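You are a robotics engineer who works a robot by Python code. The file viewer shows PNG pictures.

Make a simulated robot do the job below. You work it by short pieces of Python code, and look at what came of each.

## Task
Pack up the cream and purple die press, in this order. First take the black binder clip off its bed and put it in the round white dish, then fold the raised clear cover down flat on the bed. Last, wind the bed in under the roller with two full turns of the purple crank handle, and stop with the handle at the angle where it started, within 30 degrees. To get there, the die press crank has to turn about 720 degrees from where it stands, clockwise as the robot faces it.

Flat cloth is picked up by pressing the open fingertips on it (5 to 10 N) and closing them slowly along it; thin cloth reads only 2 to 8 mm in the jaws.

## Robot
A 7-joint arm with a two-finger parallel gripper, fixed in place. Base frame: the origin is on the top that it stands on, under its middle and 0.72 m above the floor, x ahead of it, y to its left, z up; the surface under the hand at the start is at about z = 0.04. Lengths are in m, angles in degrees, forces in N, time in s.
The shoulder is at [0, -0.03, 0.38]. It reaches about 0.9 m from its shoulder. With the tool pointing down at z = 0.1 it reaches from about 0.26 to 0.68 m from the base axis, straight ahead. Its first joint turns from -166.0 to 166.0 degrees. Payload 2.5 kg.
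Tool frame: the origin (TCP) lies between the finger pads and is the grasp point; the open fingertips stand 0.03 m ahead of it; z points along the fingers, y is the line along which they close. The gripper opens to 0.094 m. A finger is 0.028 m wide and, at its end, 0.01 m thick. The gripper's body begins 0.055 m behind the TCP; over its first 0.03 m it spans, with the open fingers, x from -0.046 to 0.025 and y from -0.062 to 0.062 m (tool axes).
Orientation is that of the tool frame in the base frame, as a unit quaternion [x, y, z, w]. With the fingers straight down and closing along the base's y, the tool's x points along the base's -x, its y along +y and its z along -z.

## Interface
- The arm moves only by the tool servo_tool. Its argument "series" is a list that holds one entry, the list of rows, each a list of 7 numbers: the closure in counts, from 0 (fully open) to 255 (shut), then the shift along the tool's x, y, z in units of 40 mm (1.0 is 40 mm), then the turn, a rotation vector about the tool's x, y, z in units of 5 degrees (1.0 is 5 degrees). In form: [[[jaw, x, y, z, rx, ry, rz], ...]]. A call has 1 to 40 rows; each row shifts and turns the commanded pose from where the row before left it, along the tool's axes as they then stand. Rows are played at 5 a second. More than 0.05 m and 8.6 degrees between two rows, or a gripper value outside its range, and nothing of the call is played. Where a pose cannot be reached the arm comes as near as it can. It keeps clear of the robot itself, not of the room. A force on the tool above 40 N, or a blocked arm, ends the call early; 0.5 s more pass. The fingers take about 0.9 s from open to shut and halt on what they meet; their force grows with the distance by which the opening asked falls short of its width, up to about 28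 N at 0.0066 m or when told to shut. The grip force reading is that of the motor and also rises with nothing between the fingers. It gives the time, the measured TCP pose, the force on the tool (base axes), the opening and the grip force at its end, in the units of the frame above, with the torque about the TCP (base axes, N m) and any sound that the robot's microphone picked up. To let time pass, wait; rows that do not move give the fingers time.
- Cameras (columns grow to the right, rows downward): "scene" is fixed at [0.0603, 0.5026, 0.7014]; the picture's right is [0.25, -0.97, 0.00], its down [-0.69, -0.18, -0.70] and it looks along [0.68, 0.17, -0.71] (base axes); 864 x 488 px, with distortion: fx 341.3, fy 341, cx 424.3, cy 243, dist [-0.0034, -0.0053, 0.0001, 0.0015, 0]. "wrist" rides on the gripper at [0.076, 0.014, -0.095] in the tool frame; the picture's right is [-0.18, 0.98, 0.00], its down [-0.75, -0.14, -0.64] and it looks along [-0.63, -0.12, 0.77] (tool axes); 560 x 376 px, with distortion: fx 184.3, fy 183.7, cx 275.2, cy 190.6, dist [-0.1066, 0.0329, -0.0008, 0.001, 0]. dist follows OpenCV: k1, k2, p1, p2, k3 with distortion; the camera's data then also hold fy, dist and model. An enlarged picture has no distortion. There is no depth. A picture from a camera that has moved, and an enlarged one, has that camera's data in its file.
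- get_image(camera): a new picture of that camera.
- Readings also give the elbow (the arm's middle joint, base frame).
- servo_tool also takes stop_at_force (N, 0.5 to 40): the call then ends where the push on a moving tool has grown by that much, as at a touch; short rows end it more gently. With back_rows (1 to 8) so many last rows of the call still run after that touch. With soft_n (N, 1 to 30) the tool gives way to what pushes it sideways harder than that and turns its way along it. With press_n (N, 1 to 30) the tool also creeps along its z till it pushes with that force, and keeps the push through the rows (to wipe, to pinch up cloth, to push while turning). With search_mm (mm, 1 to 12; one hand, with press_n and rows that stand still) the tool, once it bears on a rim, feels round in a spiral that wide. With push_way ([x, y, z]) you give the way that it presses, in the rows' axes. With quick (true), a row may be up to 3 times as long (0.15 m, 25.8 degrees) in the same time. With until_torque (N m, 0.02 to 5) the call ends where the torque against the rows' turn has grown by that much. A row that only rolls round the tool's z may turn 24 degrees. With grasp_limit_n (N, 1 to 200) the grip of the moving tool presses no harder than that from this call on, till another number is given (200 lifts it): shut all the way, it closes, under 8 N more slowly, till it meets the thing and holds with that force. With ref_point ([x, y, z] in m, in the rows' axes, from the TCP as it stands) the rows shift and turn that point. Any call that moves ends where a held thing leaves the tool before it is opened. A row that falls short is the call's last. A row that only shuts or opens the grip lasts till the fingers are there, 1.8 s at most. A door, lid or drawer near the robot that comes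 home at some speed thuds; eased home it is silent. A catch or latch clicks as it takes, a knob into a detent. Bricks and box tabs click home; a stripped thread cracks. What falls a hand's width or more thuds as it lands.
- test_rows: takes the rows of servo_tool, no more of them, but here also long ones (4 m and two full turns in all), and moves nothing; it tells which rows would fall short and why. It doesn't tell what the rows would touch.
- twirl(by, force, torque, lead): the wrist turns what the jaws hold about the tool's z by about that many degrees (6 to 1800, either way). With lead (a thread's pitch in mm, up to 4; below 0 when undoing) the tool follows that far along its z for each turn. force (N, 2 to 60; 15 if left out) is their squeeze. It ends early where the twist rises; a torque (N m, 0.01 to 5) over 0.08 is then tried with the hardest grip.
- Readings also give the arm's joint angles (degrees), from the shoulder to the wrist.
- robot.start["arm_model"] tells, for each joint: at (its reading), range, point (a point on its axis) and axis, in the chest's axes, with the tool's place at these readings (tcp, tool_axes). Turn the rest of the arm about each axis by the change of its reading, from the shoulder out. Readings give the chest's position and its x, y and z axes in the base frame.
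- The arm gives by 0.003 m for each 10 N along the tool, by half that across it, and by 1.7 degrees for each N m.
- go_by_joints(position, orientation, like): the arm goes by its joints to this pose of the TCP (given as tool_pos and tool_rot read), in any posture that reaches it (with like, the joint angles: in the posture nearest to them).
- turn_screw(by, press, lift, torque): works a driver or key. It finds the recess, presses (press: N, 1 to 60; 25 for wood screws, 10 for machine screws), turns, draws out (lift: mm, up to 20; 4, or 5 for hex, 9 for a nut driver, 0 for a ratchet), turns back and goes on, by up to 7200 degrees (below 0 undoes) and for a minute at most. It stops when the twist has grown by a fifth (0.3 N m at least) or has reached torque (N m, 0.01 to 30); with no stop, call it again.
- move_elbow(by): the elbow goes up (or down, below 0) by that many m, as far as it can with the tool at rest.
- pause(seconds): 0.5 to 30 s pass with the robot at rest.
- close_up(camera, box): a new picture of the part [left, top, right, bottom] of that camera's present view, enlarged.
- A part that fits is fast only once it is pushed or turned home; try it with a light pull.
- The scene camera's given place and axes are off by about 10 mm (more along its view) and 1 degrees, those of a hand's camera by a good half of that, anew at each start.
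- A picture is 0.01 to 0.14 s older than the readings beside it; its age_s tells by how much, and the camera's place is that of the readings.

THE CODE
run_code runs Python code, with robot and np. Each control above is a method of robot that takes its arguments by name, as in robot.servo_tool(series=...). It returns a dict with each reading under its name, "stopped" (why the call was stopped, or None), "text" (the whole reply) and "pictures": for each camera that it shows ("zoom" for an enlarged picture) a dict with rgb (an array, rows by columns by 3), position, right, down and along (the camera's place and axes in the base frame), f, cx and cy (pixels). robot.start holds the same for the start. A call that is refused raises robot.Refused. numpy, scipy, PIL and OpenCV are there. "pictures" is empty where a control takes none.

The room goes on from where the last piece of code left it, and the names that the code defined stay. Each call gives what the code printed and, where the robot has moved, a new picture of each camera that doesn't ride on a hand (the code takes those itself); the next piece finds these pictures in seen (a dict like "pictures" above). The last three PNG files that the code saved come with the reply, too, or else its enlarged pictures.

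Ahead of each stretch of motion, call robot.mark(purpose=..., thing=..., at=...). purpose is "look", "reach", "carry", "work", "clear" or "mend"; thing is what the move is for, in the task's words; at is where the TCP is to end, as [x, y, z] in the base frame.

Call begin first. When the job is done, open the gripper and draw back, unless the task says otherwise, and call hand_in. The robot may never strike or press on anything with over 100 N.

Request:
begin()

```text
The code runs in /workdir/runs/start0.
t: 0.0
tool_pos: [0.2745, 0.3025, 0.436]
tool_rot: [-0.001, 1.0, -0.001, 0.0]
wrist_force: [-0.6, 0.3, -0.3]
ft_torque: [-0.01, -0.01, -0.02]
opening: 0.0939
grip_force: 0.0
joint angles: [-50.6, 12.6, -0.2, 99.5, 0.0, 67.9, 50.5]
elbow: [0.0723, 0.0602, 0.7332]
chest position: [-0.0004, 0.0009, 0.3802]
chest axes: [[1.0, 0.0002, 0.0], [-0.0002, 1.0, 0.0], [0.0, 0.0, 1.0]]
at 0 s; pictures: scene
```

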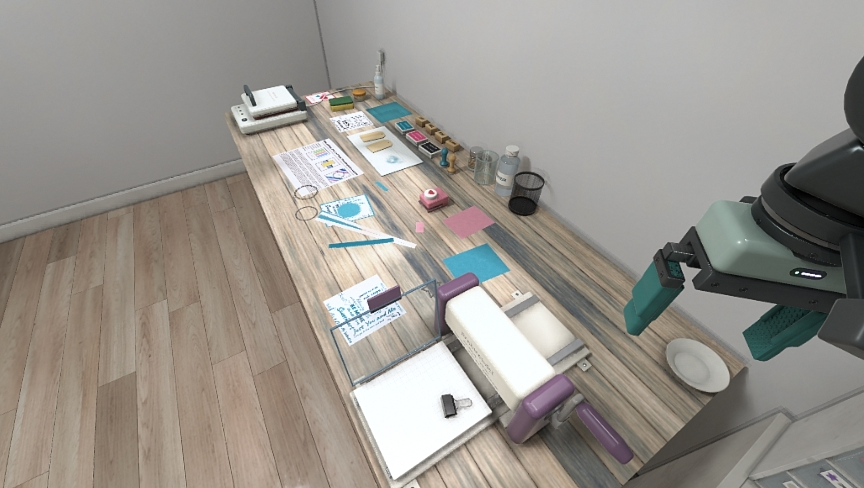

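```python
print(robot.start.keys())
print(robot.start['arm_model'])
for k,v in robot.start['pictures'].items():
    print(k,{a:b for a,b in v.items() if a!='rgb'})
from PIL import Image
w=robot.get_image(camera='wrist')
print(w['text'])
P=w['pictures']['wrist']
print({a:b for a,b in P.items() if a!='rgb'})
Image.fromarray(P['rgb']).resize((1120,752),Image.LANCZOS).save('w0.png')
z=robot.close_up(camera='scene',box=[310,250,660,488])
Z0=z['pictures']['zoom']
print({a:b for a,b in Z0.items() if a!='rgb'}, Z0['rgb'].shape)
Image.fromarray(Z0['rgb']).save('z0.png')
```

```text
dict_keys(['stopped', 'text', 't', 'tool_pos', 'tool_rot', 'wrist_force', 'ft_torque', 'opening', 'grip_force', 'joint angles', 'elbow', 'chest position', 'chest axes', 'pictures', 'arm_model'])
{'at': [-50.64, 12.61, -0.16, 99.52, 0.04, 67.87, 50.45], 'range': [[-164.0, 164.0], [-84.0, 118.0], [-147.0, 147.0], [2.0, 147.0], [-164.0, 164.0], [-115.0, 115.0], [-172.0, 172.0]], 'point': [[0.0, -0.03, -0.11], [0.0, -0.03, 0.0], [0.0152, -0.0115, 0.1071], [0.0738, 0.0598, 0.3488], [0.1439, 0.1448, 0.3442], [0.2739, 0.3023, 0.2611], [0.2739, 0.3023, 0.1911]], 'axis': [[0.0, 0.0, -1.0], [-0.7731, 0.6343, 0.0], [0.1384, 0.1688, 0.9759], [-0.7714, 0.6364, -0.0006], [0.5897, 0.7144, -0.3767], [-0.7712, 0.6366, 0.0], [0.0, 0.0, -1.0]], 'slides': [False, False, False, False, False, False, False], 'tcp': [0.2739, 0.3023, 0.0561], 'tool_axes': [[-1.0, -0.0002, 0.0], [-0.0002, 1.0, 0.0], [0.0, 0.0, -1.0]]}
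scene {'position': array([0.0603, 0.5026, 0.7014]), 'right': array([ 0.2475, -0.9689,  0.    ]), 'down': array([-0.6878, -0.1757, -0.7044]), 'along': array([ 0.6824,  0.1743, -0.7098]), 'f': 341.3, 'cx': 424.3, 'cy': 243.0, 'fy': 341.0, 'dist': array([-0.0034, -0.0053,  0.0001,  0.0015,  0.    ]), 'model': 'radial', 'age_s': 0.085}
wrist {'position': array([0.1974, 0.317 , 0.5316]), 'right': array([1.839e-01, 9.830e-01, 5.000e-04]), 'down': array([ 0.7526, -0.1413,  0.6431]), 'along': array([ 0.6322, -0.1179, -0.7658]), 'f': 184.3, 'cx': 275.2, 'cy': 190.6, 'fy': 183.7, 'dist': array([-0.1066,  0.0329, -0.0008,  0.001 ,  0.    ]), 'model': 'radial', 'age_s': 0.055}
taken
{'position': array([0.1974, 0.317 , 0.5316]), 'right': array([1.839e-01, 9.830e-01, 5.000e-04]), 'down': array([ 0.7526, -0.1413,  0.6431]), 'along': array([ 0.6322, -0.1179, -0.7658]), 'f': 184.3, 'cx': 275.2, 'cy': 190.6, 'fy': 183.7, 'dist': array([-0.1066,  0.0329, -0.0008,  0.001 ,  0.    ]), 'model': 'radial', 'age_s': 0.055}
{'position': array([0.0603, 0.5026, 0.7014]), 'right': array([ 0.2475, -0.9689,  0.    ]), 'down': array([-0.6878, -0.1757, -0.7044]), 'along': array([ 0.6824,  0.1743, -0.7098]), 'f': 692.2, 'cx': 308.7, 'cy': -14.3, 'age_s': 0.085} (486, 864, 3)
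at 0 s; pictures: w0.png, z0.png
```

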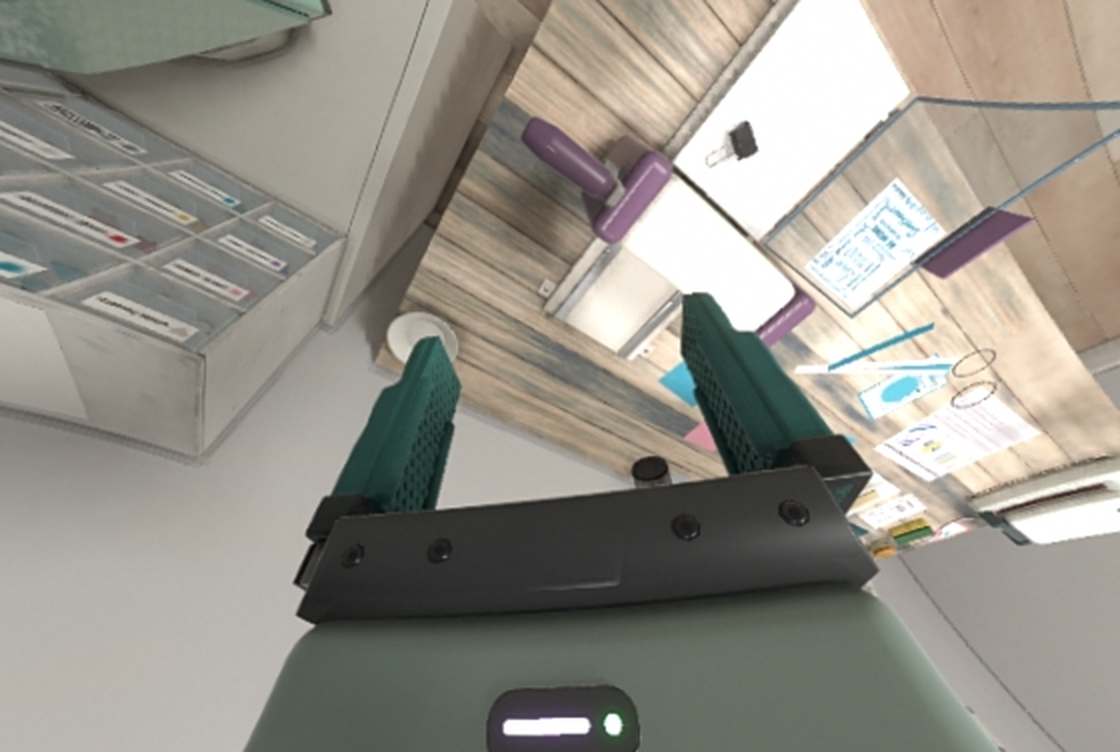

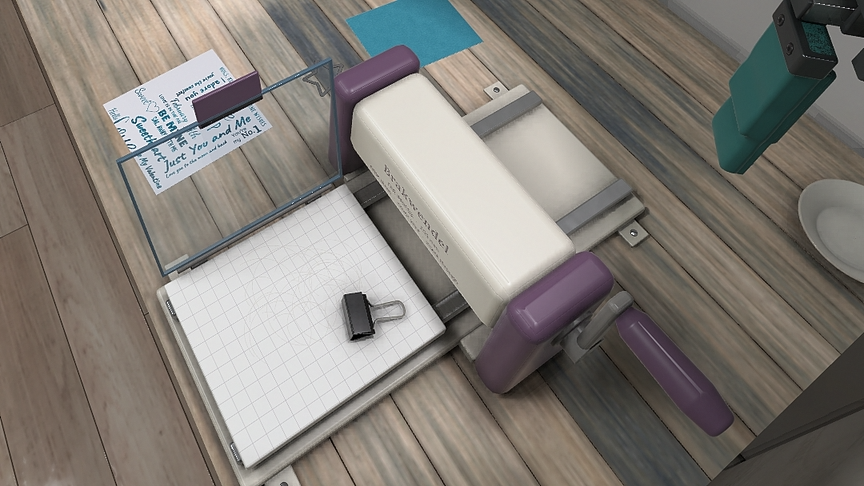

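```python
import pickle
S0=robot.start['pictures']['scene']; W0=P
def zoom(cam,box,name):
    z=robot.close_up(camera=cam,box=box)['pictures']['zoom']
    Image.fromarray(z['rgb']).save(name)
    print(name,z['rgb'].shape,z['f'],z['cx'],z['cy'])
    return z
Zc=zoom('scene',[500,360,660,480],'zc.png')
Zk=zoom('scene',[400,360,520,440],'zk.png')
Zv=zoom('scene',[320,265,480,395],'zv.png')
```

```text
zc.png (486, 864, 3) 1366.2 -193.1 -469.0
zk.png (486, 864, 3) 2062.2 217.2 -707.3
zv.png (486, 864, 3) 1271.9 523.2 -82.0
at 0 s; pictures: zc.png, zk.png, zv.png
```

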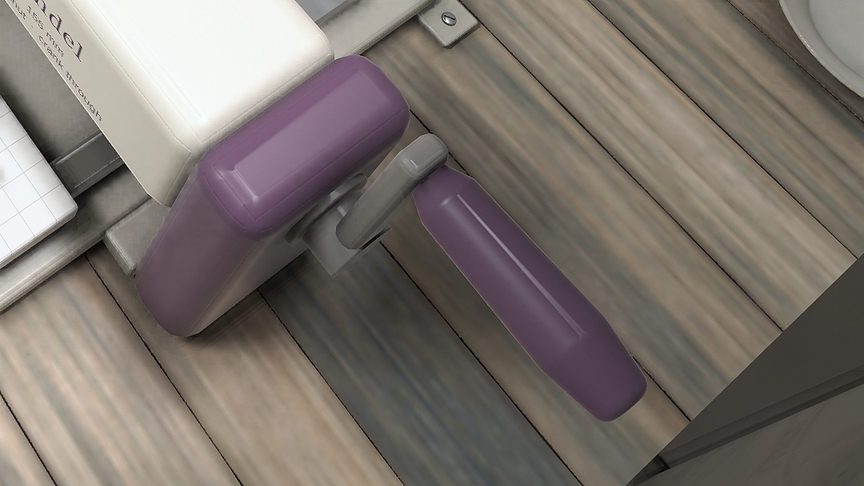

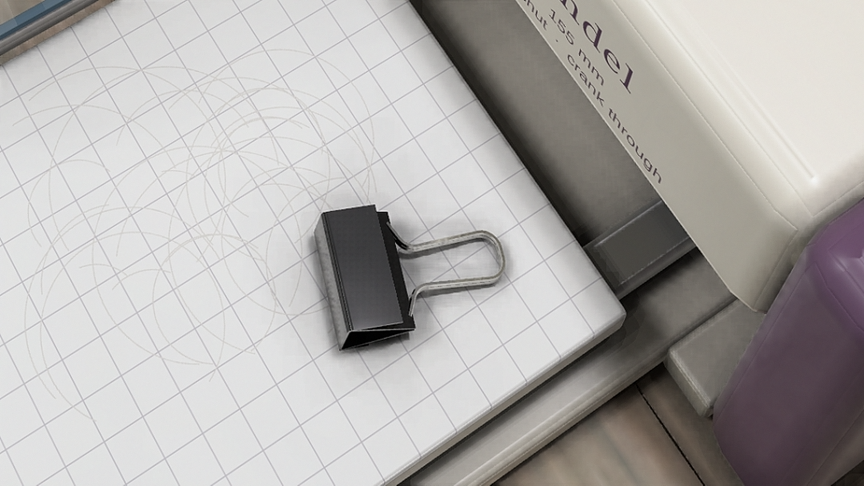

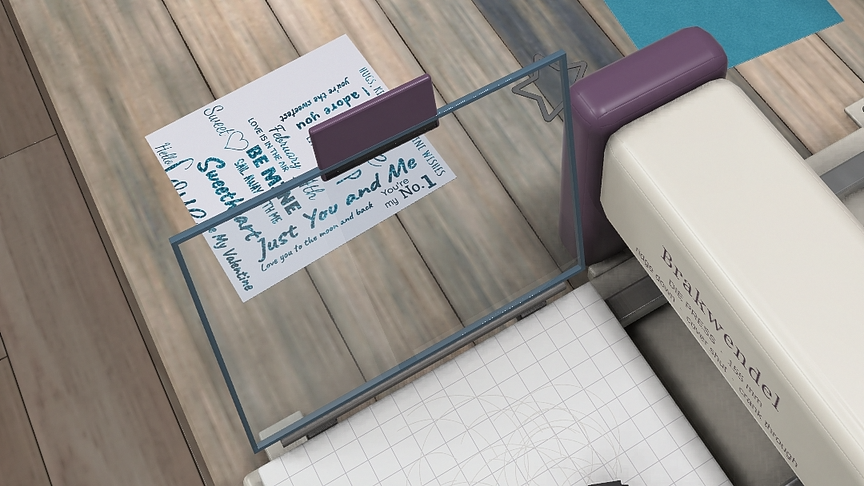

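```python
Wc=zoom('wrist',[250,40,390,135],'wc.png')
Wv=zoom('wrist',[370,30,560,170],'wv.png')
Wd=zoom('wrist',[170,110,350,220],'wd.png')
```

```text
wc.png (375, 560, 3) 644.2 109.8 572.6
wv.png (375, 560, 3) 451.0 -204.9 427.1
wd.png (375, 560, 3) 548.1 329.8 268.6
at 0 s; pictures: wc.png, wv.png, wd.png
```

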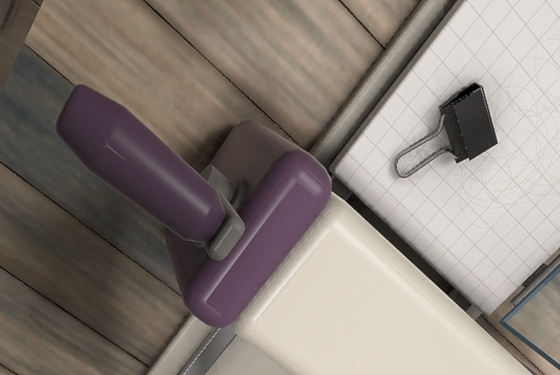

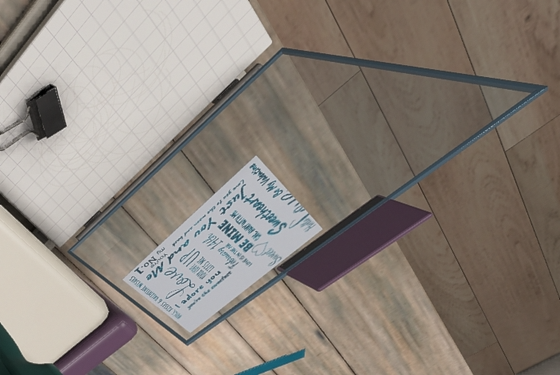

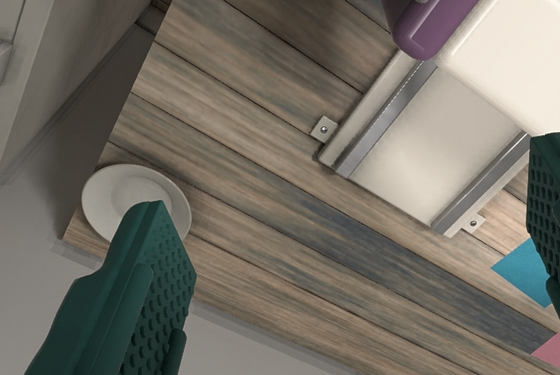

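```python
import cv2
from scipy.spatial.transform import Rotation as Rot
np.set_printoptions(precision=4,suppress=True,linewidth=150)
def ray(P,u,v):
    if 'dist' in P and P.get('dist') is not None:
        K=np.array([[P['f'],0,P['cx']],[0,P.get('fy',P['f']),P['cy']],[0,0,1.]])
        x,y=cv2.undistortPointsIter(np.array([[[u,v]]],float),K,np.array(P['dist'],float),None,None,(3,100,1e-9))[0,0]
    else:
        x=(u-P['cx'])/P['f']; y=(v-P['cy'])/P['f']
    d=x*np.array(P['right'])+y*np.array(P['down'])+np.array(P['along'])
    return np.array(P['position']),d/np.linalg.norm(d)
def onz(P,u,v,z):
    o,d=ray(P,u,v); return o+d*(z-o[2])/d[2]
def tri(*obs):
    A=np.zeros((3,3));b=np.zeros(3);rs=[]
    for P,u,v in obs:
        o,d=ray(P,u,v);M=np.eye(3)-np.outer(d,d);A+=M;b+=M@o;rs.append((o,M))
    x=np.linalg.solve(A,b)
    return x,[round(float(np.linalg.norm(M@(x-o))),4) for o,M in rs]
def proj(P,X):
    X=np.atleast_2d(X)-np.array(P['position'])
    x=X@P['right']/(X@P['along']);y=X@P['down']/(X@P['along'])
    if 'dist' in P and P.get('dist') is not None:
        k1,k2,p1,p2,k3=P['dist'];r2=x*x+y*y;f=1+k1*r2+k2*r2**2+k3*r2**3
        x,y=x*f+2*p1*x*y+p2*(r2+2*x*x),y*f+p1*(r2+2*y*y)+2*p2*x*y
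    return np.stack([P['cx']+P['f']*x,P['cy']+P.get('fy',P['f'])*y],1)
pts={
'cover top far-left':((Zv,171,240),(Wv,547,88)),
'cover top roller side':((Zv,565,52),(Wv,188,344)),
'cover bottom left':((Zv,257,452),(Wv,283,49)),
'cover bottom roller':((Zv,584,270),(Wv,70,251)),
'tab top left':((Zv,309,129),(Wv,432,212)),
'tab top roller':((Zv,430,74),(Wv,320,291)),
'bed corner near roller':((Zk,625,316),(Wc,331,169)),
'clip wire end':((Zk,502,256),(Wc,398,168)),
'clip corner a':((Zk,321,212),(Wc,497,143)),
'clip corner b':((Zk,347,332),(Wc,482,87)),
'screw1':((Zc,449,19),(Wd,324,130)),
'screw2':((Z0,497,91),(Wd,474,223)),
'handle tip':((Zc,622,398),(Wc,68,108)),
'arm tip':((Zc,432,148),(Wc,228,240)),
'dish':((S0,697,365),(Wd,136,205)),
}
for k,o in pts.items():
    print(k,*tri(*o))
```

```text
cover top far-left [0.2905 0.7127 0.23  ] [0.003, 0.003]
cover top roller side [0.4217 0.5755 0.2357] [0.0044, 0.0044]
cover bottom left [0.2698 0.6898 0.0767] [0.0028, 0.0028]
cover bottom roller [0.4006 0.5559 0.0825] [0.0039, 0.0039]
tab top left [0.3407 0.6683 0.2531] [0.0044, 0.0044]
tab top roller [0.3797 0.6267 0.2562] [0.0039, 0.0039]
bed corner near roller [0.2882 0.4394 0.0738] [0.0033, 0.0033]
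clip wire end [0.2933 0.4766 0.0812] [0.003, 0.003]
clip corner a [0.29   0.5297 0.0872] [0.0032, 0.0032]
clip corner b [0.2604 0.5159 0.0878] [0.0025, 0.0025]
screw1 [0.4273 0.2708 0.0556] [0.0042, 0.0042]
screw2 [0.5732 0.4091 0.0428] [0.0056, 0.0056]
handle tip [0.2158 0.2985 0.2436] [0.0003, 0.0003]
arm tip [0.2682 0.3516 0.2573] [0.0016, 0.0016]
dish [0.4397 0.0973 0.1167] [0.0055, 0.0055]
at 0 s; pictures: none, as the robot has not moved
```

```python
import time
def mosaic(cam,box,F,tile):
    l,t,r,b=box; tw,th=tile
    nx=max(1,int(np.ceil((r-l-tw)/(tw*0.85)))+1); ny=max(1,int(np.ceil((b-t-th)/(th*0.85)))+1)
    T=[]
    for y in np.linspace(t,b-th,ny):
        for x in np.linspace(l,r-tw,nx):
            T.append(robot.close_up(camera=cam,box=[int(x),int(y),int(x+tw),int(y+th)])['pictures']['zoom'])
    xs=[];ys=[]
    for z in T:
        h,w=z['rgb'].shape[:2]
        xs+=[(0-z['cx'])/z['f'],(w-1-z['cx'])/z['f']];ys+=[(0-z['cy'])/z['f'],(h-1-z['cy'])/z['f']]
    x0,x1,y0,y1=min(xs),max(xs),min(ys),max(ys)
    Wd_,Ht=int((x1-x0)*F),int((y1-y0)*F);cx=-x0*F;cy=-y0*F
    acc=np.zeros((Ht,Wd_,3),np.float32);ws=np.zeros((Ht,Wd_),np.float32)
    for z in T:
        h,w=z['rgb'].shape[:2];s=F/z['f']
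        M=np.array([[s,0,cx-s*z['cx']],[0,s,cy-s*z['cy']]])
        wy=np.minimum(np.arange(h),np.arange(h)[::-1])[:,None];wx=np.minimum(np.arange(w),np.arange(w)[::-1])[None]
        wt=(wy*wx).astype(np.float32)
        wt=cv2.warpAffine(wt,M,(Wd_,Ht));acc+=cv2.warpAffine(z['rgb'].astype(np.float32),M,(Wd_,Ht),flags=cv2.INTER_CUBIC,borderMode=cv2.BORDER_REPLICATE)*wt[...,None];ws+=wt
    img=np.clip(acc/np.maximum(ws,1e-6)[...,None],0,255).astype(np.uint8)
    z=T[0]
    return dict(rgb=img,position=z['position'],right=z['right'],down=z['down'],along=z['along'],f=F,cx=cx,cy=cy,cam=cam)
t0=time.time()
MS0=mosaic('scene',[270,130,864,488],1200,(216,122))
print(time.time()-t0,MS0['rgb'].shape)
MW0=mosaic('wrist',[150,0,560,270],700,(140,94))
print(time.time()-t0,MW0['rgb'].shape)
MW0['tp']=np.array(robot.start['tool_pos']);MW0['tr']=np.array(robot.start['tool_rot'])
Image.fromarray(MS0['rgb']).save('ms0.png');Image.fromarray(MW0['rgb']).save('mw0.png')
print(robot.start['tool_pos'],robot.start['tool_rot'])
```

```text
36.921173334121704 (1298, 2146, 3)
56.734883308410645 (1126, 1696, 3)
[0.2745, 0.3025, 0.436] [-0.001, 1.0, -0.001, 0.0]
at 0 s; pictures: mw0.png
```

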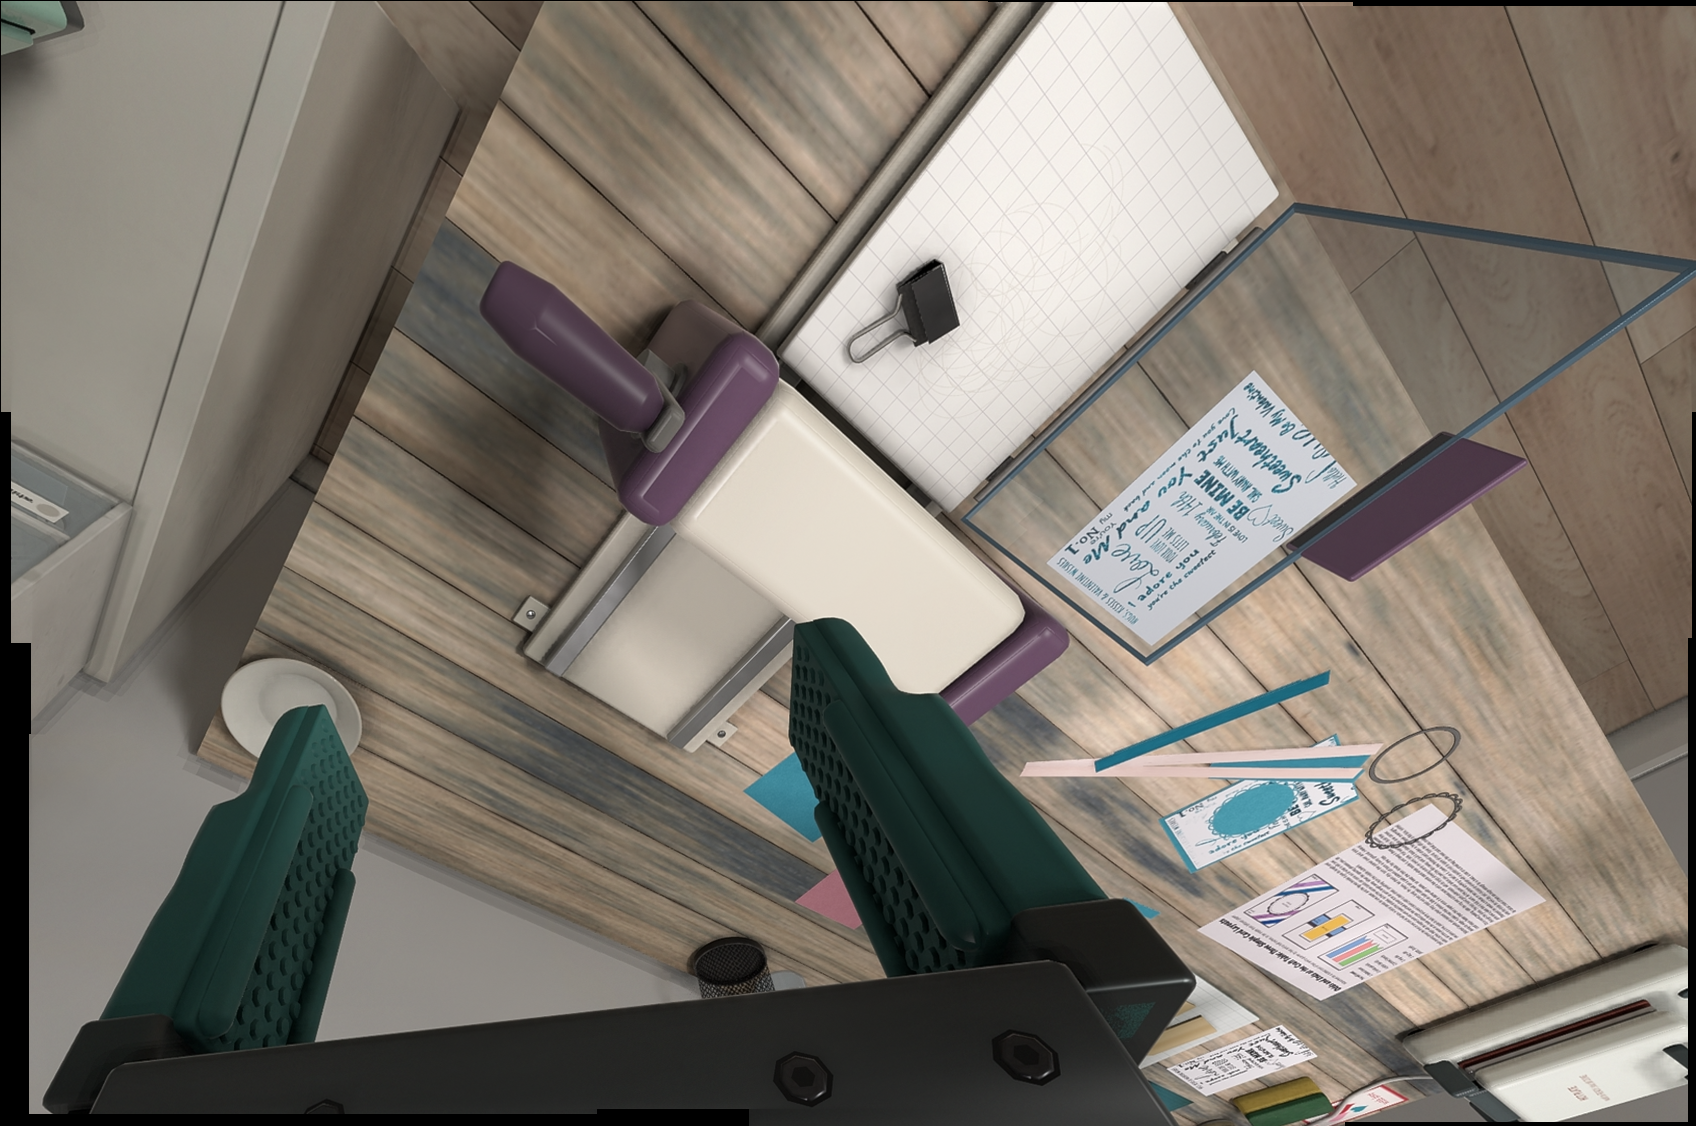

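View /workdir/runs/start0/ms0.png

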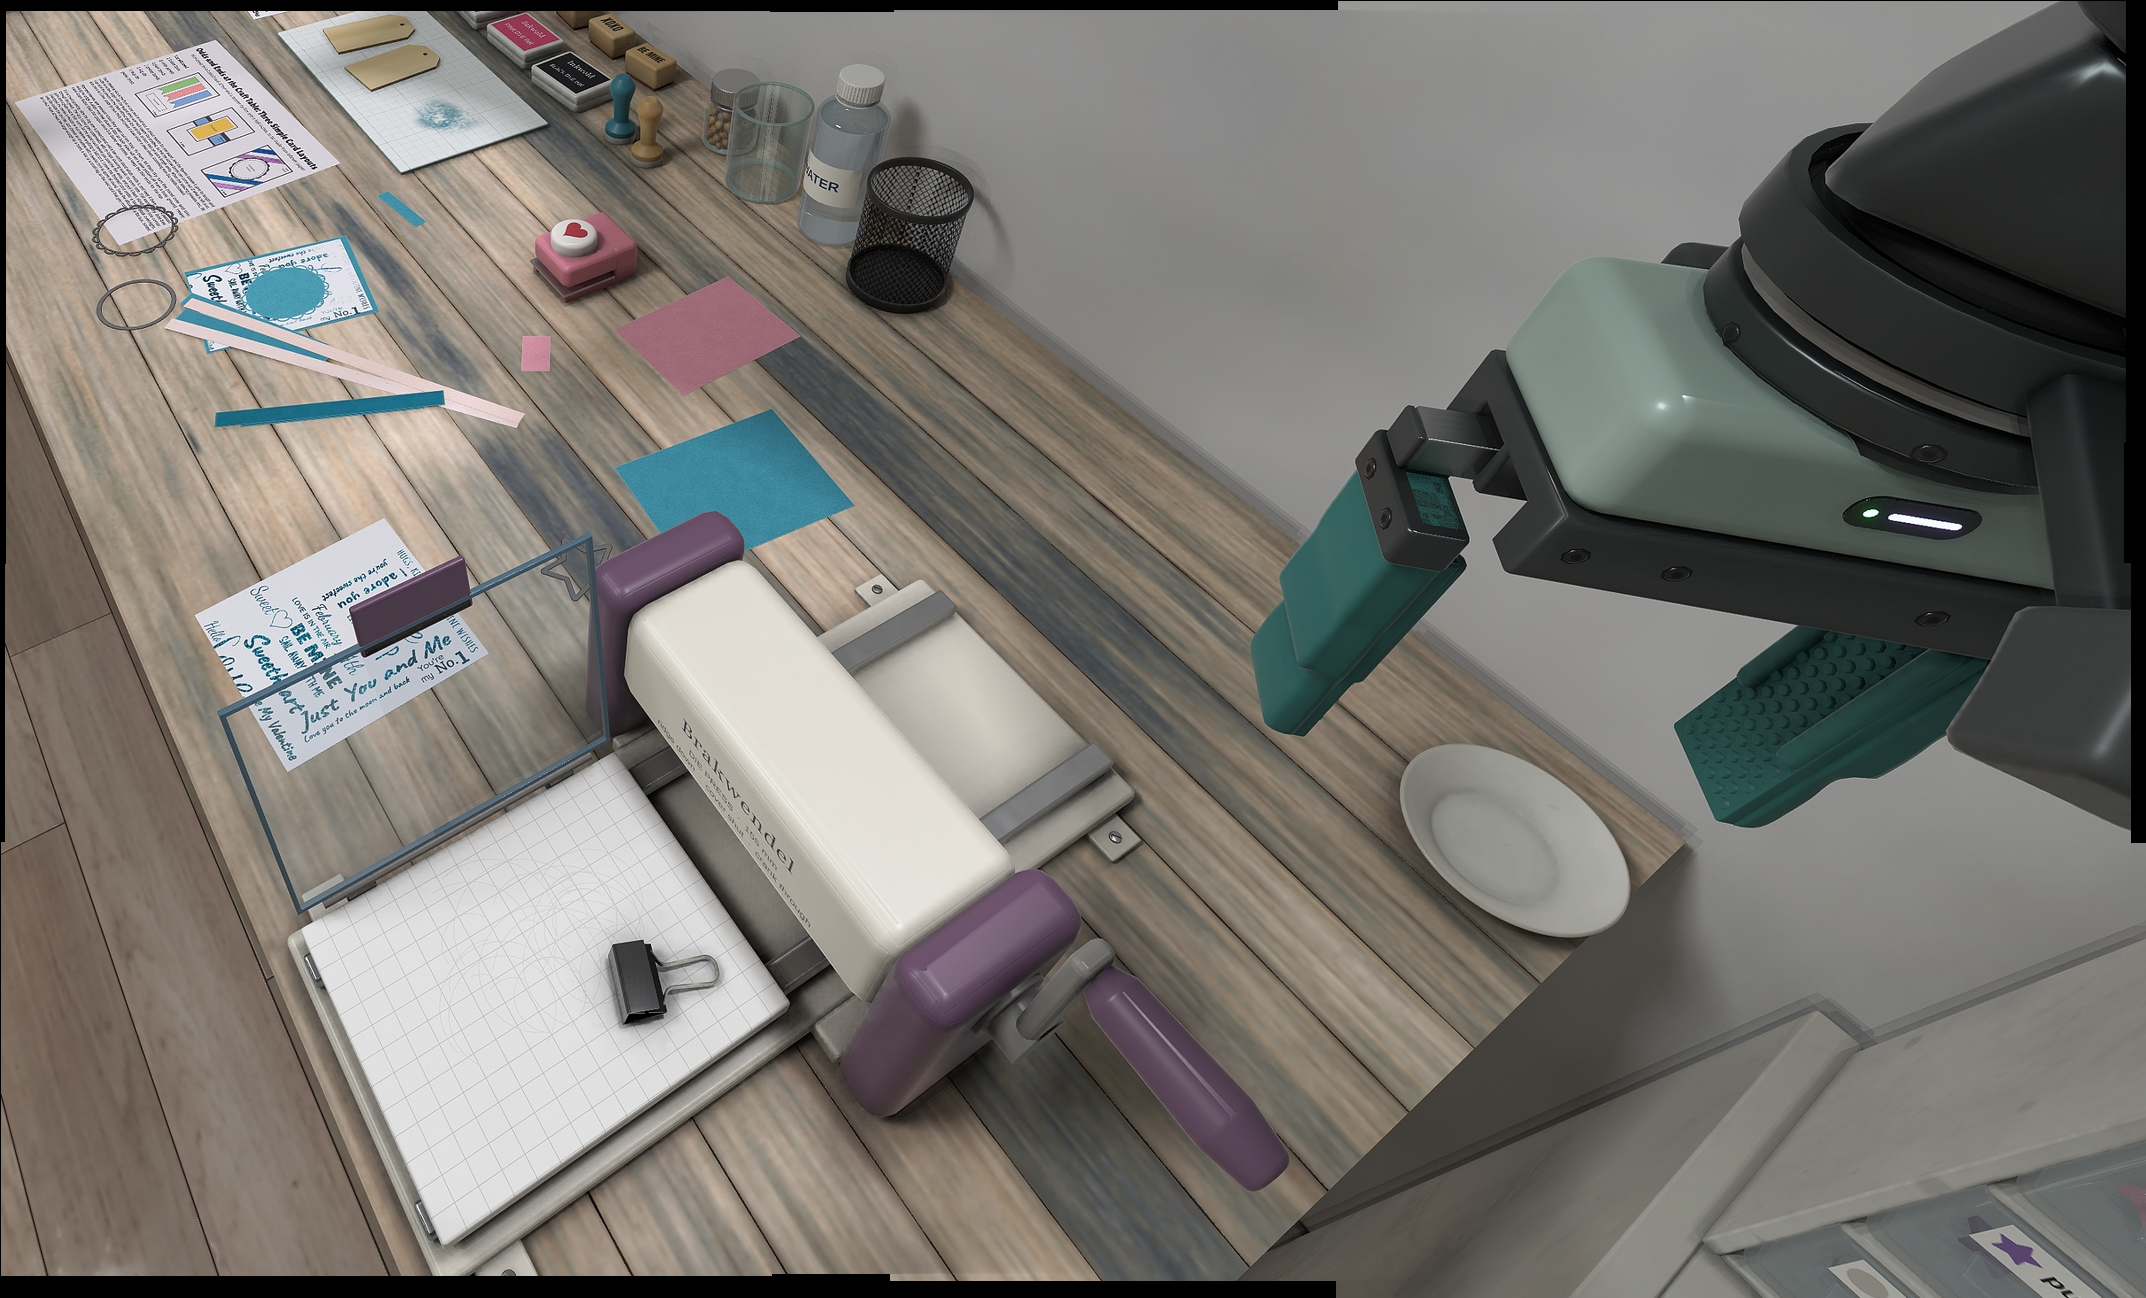

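```python
from scipy.optimize import least_squares
MS0['tp']=None
views={'S0':MS0,'W0':MW0}
def corr(P,par):
    Q=dict(P)
    if P['cam']=='scene':
        R=Rot.from_rotvec(par[3:6]).as_matrix();dp=par[0:3]
    else:
        Rt=Rot.from_quat(P['tr']).as_matrix()
        R=Rot.from_rotvec(Rt@par[9:12]).as_matrix();dp=Rt@par[6:9]
    Q['position']=np.array(P['position'])+dp
    for k in('right','down','along'):Q[k]=R@np.array(P[k])
    return Q
obs={ # name:(plane,{view:(u,v)})
'pV':('T',{'S0':(288,771),'W0':(1254,370)}),
'pW':('T',{'S0':(488,650),'W0':(1047,563)}),
'pH':('T',{'S0':(195,613),'W0':(1355,485)}),
'st1':('T',{'S0':(215,427),'W0':(1329,671)}),
'st2':('T',{'S0':(444,405),'W0':(1095,760)}),
'sh1':('T',{'S0':(15,103),'W0':(1546,901)}),
'sh2':('T',{'S0':(219,40),'W0':(1324,1000)}),
'sh3':('T',{'S0':(340,164),'W0':(1198,930)}),
'sh4':('T',{'S0':(118,245),'W0':(1430,804)}),
'blue':('T',{'S0':(853,506),'W0':(744,791)}),
'pink':('T',{'S0':(800,336),'W0':(796,901)}),
'tc':('T',{'S0':(1686,845),'W0':(197,751)}),
'scr1':(None,{'S0':(1115,837),'W0':(531,614)}),
'scr2':(None,{'S0':(877,589),'W0':(722,734)}),
'cov_tl':(None,{'S0':(221,714),'W0':(1697,266)}),
'cov_tr':(None,{'S0':(590,537),'W0':(1148,661)}),
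'cov_bl':(None,{'S0':(301,909),'W0':(1295,208)}),
'cov_br':(None,{'S0':(605,740),'W0':(966,520)}),
'tab_l':(None,{'S0':(351,608),'W0':(1526,461)}),
'tab_r':(None,{'S0':(461,557),'W0':(1352,580)}),
'bed_nr':('B',{'S0':(789,1006),'W0':(779,352)}),
'bed_fl':('B',{'S0':(303,930),'W0':(1278,193)}),
'bed_fr':('B',{'S0':(612,756),'W0':(948,513)}),
'clipa':(None,{'S0':(612,945),'W0':(958,323)}),
'clipb':(None,{'S0':(627,1014),'W0':(943,264)}),
'rail1':(None,{'S0':(1113,763),'W0':(561,677)}),
}
def BA(obs,views,extra=None,zT=None,verbose=True):
    names=list(obs)
    X0=np.array([tri(*[(views[v],*uv) for v,uv in obs[n][1].items()])[0] for n in names])
    def res(p):
        par=p[:12];zs={'T':p[12],'B':p[13]};X=p[14:].reshape(-1,3)
        V={k:corr(v,par) for k,v in views.items()}
        r=[par[0:3]/0.008,par[3:6]/np.radians(0.8),par[6:9]/0.004,par[9:12]/np.radians(0.5),[(p[12]-0.04)/(zT or 0.005)]]
        for n,x in zip(names,X):
            pl,o=obs[n]
            for v,uv in o.items(): r.append((proj(V[v],x)[0]-uv)/1.5)
            if pl: r.append([(x[2]-zs[pl])/0.0007])
        if extra: r.append(extra(V,dict(zip(names,X))))
        return np.concatenate(r)
    s=least_squares(res,np.r_[np.zeros(12),0.04,0.075,X0.ravel()],loss='soft_l1',x_scale=0.01)
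    p=s.x;V={k:corr(v,p[:12]) for k,v in views.items()};X=dict(zip(names,p[14:].reshape(-1,3)))
    if verbose:
        print('scene',p[:3],np.degrees(p[3:6]),'wrist',p[6:9],np.degrees(p[9:12]),'z',p[12:14],'cost',s.cost)
        for n in names: print(n,X[n],[np.round(proj(V[v],X[n])[0]-uv,1).tolist() for v,uv in obs[n][1].items()])
    return p[:12],V,X
par,V,X=BA(obs,views)
tp=np.array(robot.start['tool_pos'])
for sy in(1,-1):
    for sx in (1,-1):
        q=tp+np.array([sx*0.006,sy*0.047,-0.03])
        print(sy,sx,proj(V['S0'],q),proj(V['W0'],q))
```

```text
scene [ 0.0047  0.0041 -0.006 ] [-0.1178  0.5356 -0.1512] wrist [ 0.0011 -0.0009 -0.0016] [-0.5365 -0.3544 -0.1493] z [0.0395 0.0721] cost 21.284371620534806
pV [0.3569 0.7413 0.0396] [[-0.6, 0.1], [-0.5, 0.1]]
pW [0.4652 0.65   0.0396] [[-0.3, 1.1], [0.1, 1.3]]
pH [0.4458 0.8433 0.0394] [[0.5, 0.8], [0.8, 0.9]]
st1 [0.6042 0.9039 0.0395] [[0.3, -0.4], [0.1, -0.4]]
st2 [0.6676 0.7442 0.0395] [[-0.2, 0.3], [-0.1, 0.3]]
sh1 [0.9715 1.297  0.0395] [[0.7, -0.2], [0.5, -0.2]]
sh2 [1.137  1.1547 0.0397] [[-3.4, 0.4], [-2.2, 0.4]]
sh3 [0.9506 0.9386 0.0396] [[-0.2, -0.3], [-0.3, -0.4]]
sh4 [0.7865 1.0811 0.0394] [[1.8, -0.1], [1.3, -0.0]]
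blue [0.6436 0.433  0.0395] [[0.2, -0.3], [0.1, -0.4]]
pink [0.8128 0.4884 0.0395] [[-0.4, 0.3], [-0.3, 0.5]]
tc [ 0.5075 -0.04    0.0395] [[-0.2, 0.8], [0.2, 1.7]]
scr1 [0.4318 0.2726 0.0435] [[0.0, 0.3], [0.2, 0.4]]
scr2 [0.5714 0.4129 0.0437] [[-0.0, 0.2], [0.0, 0.2]]
cov_tl [0.2868 0.7087 0.2365] [[-0.0, 0.3], [0.1, 0.2]]
cov_tr [0.4168 0.5766 0.2391] [[-0.0, 0.1], [0.0, 0.1]]
cov_bl [0.2684 0.6887 0.0857] [[-0.0, -0.5], [-0.2, -0.5]]
cov_br [0.3994 0.5604 0.0834] [[0.0, -1.3], [-0.4, -1.5]]
tab_l [0.3364 0.6655 0.2603] [[-0.1, 1.1], [0.2, 0.8]]
tab_r [0.3758 0.6275 0.2598] [[0.1, -0.5], [-0.1, -0.4]]
bed_nr [0.2871 0.4432 0.072 ] [[0.4, 0.3], [0.6, 0.2]]
bed_fl [0.2628 0.6881 0.0724] [[-1.3, 0.1], [-0.9, 0.1]]
bed_fr [0.3973 0.5547 0.0719] [[1.4, -1.6], [0.6, -2.3]]
clipa [0.2881 0.5325 0.0882] [[0.1, 0.7], [0.4, 0.7]]
clipb [0.2593 0.5191 0.0885] [[-0.1, -0.8], [-0.5, -0.8]]
rail1 [0.4443 0.2909 0.1001] [[0.0, -2.0], [-0.6, -14.2]]
1 1 [[1306.6092  702.2978]] [[760.92   677.3013]]
1 -1 [[1314.7813  741.2378]] [[762.2043 625.882 ]]
-1 1 [[1698.4142  781.2773]] [[335.0123 745.5844]]
-1 -1 [[1717.5485  824.4124]] [[314.4457 701.1771]]
at 0 s; pictures: none, as the robot has not moved
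```

```python
del obs['rail1']
par,V,X=BA(obs,views,verbose=False)
th=np.radians(45.2);eA=np.array([np.cos(th),np.sin(th),0]);eB=np.array([np.sin(th),-np.cos(th),0]);eZ=np.array([0,0,1.])
def toP(x): x=np.asarray(x);return np.array([x@eA,x@eB,x[2]])
def frP(a,b,z): return a*eA+b*eB+z*eZ
for n in X: 
    if n[:3] in('cov','tab','bed','cli','scr'): print(n,X[n],toP(X[n]))
# dish rim
rimS=[(1400,795),(1412,762),(1460,744),(1530,761),(1590,805),(1622,852),(1630,888),(1615,922),(1565,936),(1500,920),(1440,876),(1410,832)]
rimW=[(221,703),(232,675),(275,658),(320,668),(350,692),(361,722),(245,750),(228,728)]
def r(p):
    return [np.linalg.norm(onz(V['S0'],*uv,p[2])[:2]-p[:2])-p[3] for uv in rimS]+[np.linalg.norm(onz(V['W0'],*uv,p[2])[:2]-p[:2])-p[3] for uv in rimW]
s=least_squares(r,[0.45,0.05,0.06,0.06]);print('dish',s.x,np.round(s.fun,4))
print('inner',[onz(V['S0'],*uv,0.045) for uv in [(1432,820),(1540,880),(1490,845)]])
for k,o in {'htip':((1266,1163),(494,284)),'armtip':((1098,950),(664,430)),'purple top near-left':((935,990),(748,358)),'purple top near-right':((1045,900),(648,500)),'cream nl':((895,935),(785,410)),'cream nr':((990,855),(690,518)),'cream fl':((650,618),(1008,610))}.items():
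    x,e=tri((V['S0'],*o[0]),(V['W0'],*o[1]));print(k,x,toP(x),e)
def crop(P,box,s,name):
    im=Image.fromarray(P['rgb']).crop(box);im=im.resize((int(im.width*s),int(im.height*s)),Image.LANCZOS);im.save(name)
Zh=zoom('scene',[535,385,615,445],'zh.png')
Wh=zoom('wrist',[255,52,345,115],'wh.png')
```

```text
scr1 [0.4312 0.2723 0.0429] [0.4971 0.1141 0.0429]
scr2 [0.5704 0.4127 0.0437] [0.6947 0.114  0.0437]
cov_tl [0.2864 0.7083 0.2364] [ 0.7044 -0.2959  0.2364]
cov_tr [0.4162 0.5763 0.239 ] [ 0.7022 -0.1107  0.239 ]
cov_bl [0.2679 0.6884 0.0856] [ 0.6772 -0.2949  0.0856]
cov_br [0.3988 0.5601 0.0832] [ 0.6784 -0.1117  0.0832]
tab_l [0.336  0.6651 0.2602] [ 0.7087 -0.2303  0.2602]
tab_r [0.3753 0.6272 0.2597] [ 0.7095 -0.1757  0.2597]
bed_nr [0.2866 0.4429 0.0718] [ 0.5162 -0.1088  0.0718]
bed_fl [0.2622 0.6878 0.0721] [ 0.6728 -0.2986  0.0721]
bed_fr [0.3967 0.5544 0.0717] [ 0.6729 -0.1092  0.0717]
clipa [0.2876 0.5323 0.0879] [ 0.5803 -0.171   0.0879]
clipb [0.2588 0.5189 0.0882] [ 0.5506 -0.182   0.0882]
dish [0.4771 0.0663 0.0588 0.0555] [-0.0003 -0.0009 -0.0009  0.0006  0.0005 -0.0002 -0.0005 -0.0008 -0.0009  0.0008  0.0008 -0.0002  0.     -0.0003 -0.0004  0.0005  0.001  -0.0005
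  0.0013  0.0001]
inner [array([0.4844, 0.0981, 0.045 ]), array([0.4613, 0.0495, 0.045 ]), array([0.4764, 0.0704, 0.045 ])]
htip [0.2168 0.3007 0.2361] [ 0.3661 -0.058   0.2361] [0.0011, 0.0011]
armtip [0.271  0.3537 0.245 ] [ 0.442  -0.0569  0.245 ] [0.0007, 0.0007]
purple top near-left [0.2647 0.3985 0.1876] [ 0.4692 -0.093   0.1876] [0.0011, 0.0011]
purple top near-right [0.3177 0.3523 0.1793] [ 0.4738 -0.0228  0.1793] [0.0004, 0.0004]
cream nl [0.2868 0.415  0.1834] [ 0.4966 -0.0889  0.1834] [0.0012, 0.0012]
cream nr [0.3336 0.3735 0.174 ] [ 0.5001 -0.0265  0.174 ] [0.0017, 0.0017]
cream fl [0.4162 0.5436 0.1777] [ 0.679  -0.0877  0.1777] [0.0028, 0.0028]
zh.png (486, 864, 3) 2741.9 -779.1 -1142.0
wh.png (375, 560, 3) 976.2 140.0 784.7
at 0 s; pictures: zh.png, wh.png
```

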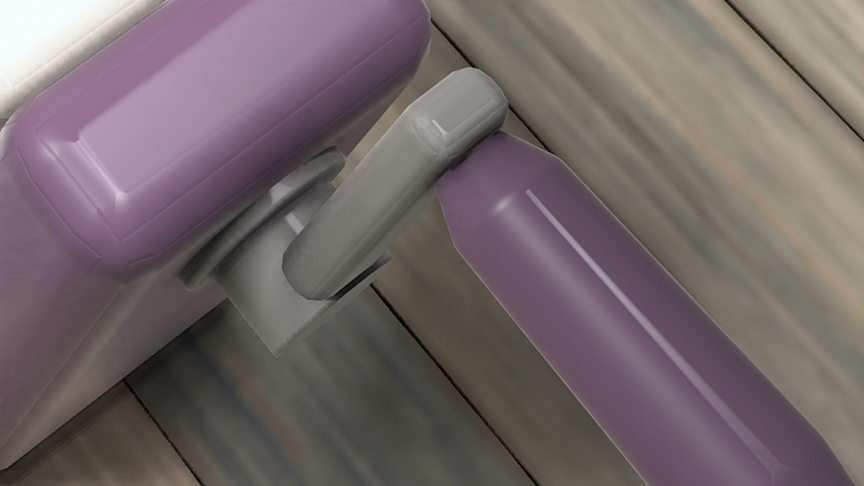

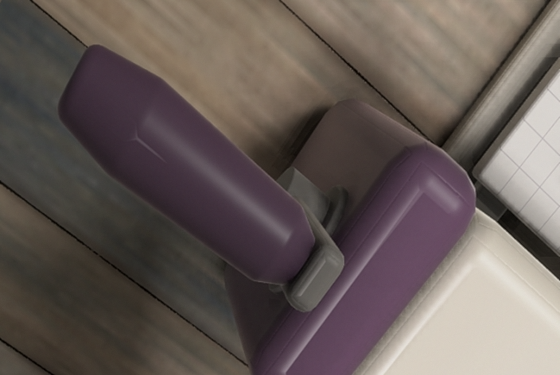

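```python
from scipy.spatial.transform import Slerp
from scipy.interpolate import CubicSpline,PchipInterpolator
ST={'p':np.array(robot.start['tool_pos']),'R':Rot.from_quat(robot.start['tool_rot']),'jaw':0.0,'r':robot.start}
def J(w): return float(np.clip(255*(1-w/0.094),0,255))
def ori(yaw,tx=0,ty=0):
    # yaw: heading of tool x; then turns about tool y and tool x (deg)
    x=np.array([np.cos(np.radians(yaw)),np.sin(np.radians(yaw)),0]);z=np.array([0,0,-1.]);y=np.cross(z,x)
    return Rot.from_matrix(np.stack([x,y,z],1))*Rot.from_euler('y',ty,degrees=True)*Rot.from_euler('x',tx,degrees=True)
def rows_from(poses,p=None,R=None):
    p=ST['p'] if p is None else p;R=ST['R'] if R is None else R;rows=[]
    for q,Q,j in poses:
        d=R.inv().apply(q-p)/0.04;r=np.degrees((R.inv()*Q).as_rotvec())/5
        rows.append([float(j),*map(float,d),*map(float,r)]);p,R=q,Q
    return rows
def path(wps,v=0.04,w=7.0,nmin=3,start=None,ramp=3):
    # smooth path through waypoints (p,R,jaw), eased at both ends
    W=[start or (ST['p'],ST['R'],ST['jaw'])]+list(wps)
    c=[0]
    for a,b in zip(W,W[1:]): c.append(c[-1]+max(np.linalg.norm(b[0]-a[0])/v,np.degrees((a[1].inv()*b[1]).magnitude())/w,0.3))
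    c=np.array(c);Pp=PchipInterpolator(c,np.array([x[0] for x in W]));R0=W[0][1]
    Pr=PchipInterpolator(c,np.array([(R0.inv()*x[1]).as_rotvec() for x in W]));Pj=PchipInterpolator(c,[x[2] for x in W])
    ss=np.linspace(0,c[-1],400);pp=Pp(ss);rr=R0*Rot.from_rotvec(Pr(ss))
    dl=np.maximum(np.linalg.norm(np.diff(pp,axis=0),axis=1)/v,np.degrees((rr[:-1].inv()*rr[1:]).magnitude())/w)+1e-6
    L=np.r_[0,np.cumsum(dl)];n=nmin
    while True:
        k=np.arange(n)+0.5;sp=np.minimum(1,np.minimum(k,n-k)/ramp+0.1)
        if sp.sum()>=L[-1]:break
        n+=1
    s=np.interp(np.cumsum(sp)/sp.sum()*L[-1],L,ss)
    return [(Pp(x),R0*Rot.from_rotvec(Pr(x)),float(np.clip(Pj(x),0,255))) for x in s]
def show(r):
    print('t',r['t'],'stopped',r['stopped'],'pos',r['tool_pos'],'P',toP(r['tool_pos']),'F',r['wrist_force'],'T',r['ft_torque'],'open',r['opening'],'grip',r['grip_force'],'q',r['joint angles'])
def play(poses,**kw):
    r=robot.servo_tool(series=[rows_from(poses)],**kw)
    ST['r']=r;ST['jaw']=poses[-1][2]
    pm,Rm=np.array(r['tool_pos']),Rot.from_quat(r['tool_rot'])
    print(r['text']);print('P',toP(pm),'err',pm-poses[-1][0],np.degrees((poses[-1][1].inv()*Rm).as_rotvec()))
    if r['stopped'] or any(k in kw for k in('soft_n','press_n')): ST['p'],ST['R']=pm,Rm
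    else: ST['p'],ST['R']=poses[-1][0],poses[-1][1]
    return r
def test(poses):
    print(len(poses),robot.test_rows(series=[rows_from(poses)])['text'])
Rg=ori(115,ty=-12);print(Rg.as_matrix())
clipc=np.array([0.277,0.5174,0.076])
pg=clipc-0.03*Rg.apply([0,0,1])
ph=pg+np.array([0,0,0.10])+0.008*Rg.apply([1,0,0])
pl=path([(np.array([0.272,0.47,0.32]),ori(132,ty=-9),J(0.07)),(ph,Rg,J(0.06))])
print(pg,ph);test(pl);test(pl+path([(pg,Rg,J(0.06))],start=pl[-1]))
```

```text
[[-0.4134  0.9063  0.0879]
 [ 0.8865  0.4226 -0.1884]
 [-0.2079  0.     -0.9781]]
[0.2744 0.5231 0.1053] [0.2711 0.5301 0.2037]
13 every row is in reach
18 every row is in reach
at 0 s; pictures: scene
```

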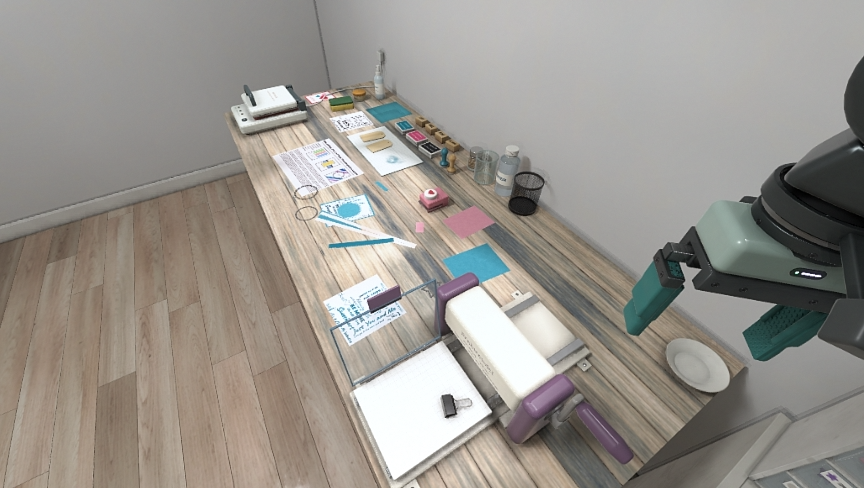

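```python
robot.mark(purpose='reach',thing='black binder clip',at=pg.tolist())
r=play(pl)
def wmos(box=[120,0,560,290],F=700,tile=(140,94)):
    M=mosaic('wrist',box,F,tile);M['tp']=np.array(ST['r']['tool_pos']);M['tr']=np.array(ST['r']['tool_rot']);return M
MW1=wmos([60,0,560,280],600,(165,110))
Image.fromarray(MW1['rgb']).save('mw1.png');print(MW1['rgb'].shape)
```

```text
t: 3.4
tool_pos: [0.2702, 0.529, 0.2052]
tool_rot: [0.536, 0.838, -0.057, 0.085]
wrist_force: [-0.8, -0.4, 0.5]
ft_torque: [0.02, -0.01, 0.01]
opening: 0.0599
grip_force: 0.1
joint angles: [-71.4, 63.1, -10.5, 53.3, 0.6, 71.9, 130.9]
elbow: [0.1133, 0.2935, 0.5146]
joints allow a turn about the tool's z of: [50.0, -330.0]
chest position: [-0.0004, 0.0009, 0.3802]
chest axes: [[1.0, 0.0, 0.0], [0.0, 1.0, 0.0], [0.0, 0.0, 1.0]]
P [ 0.5658 -0.181   0.2052] err [-0.0009 -0.0011  0.0015] [0.2954 0.2551 0.1764]
(1005, 1760, 3)
at 3 s; pictures: scene, mw1.png
```

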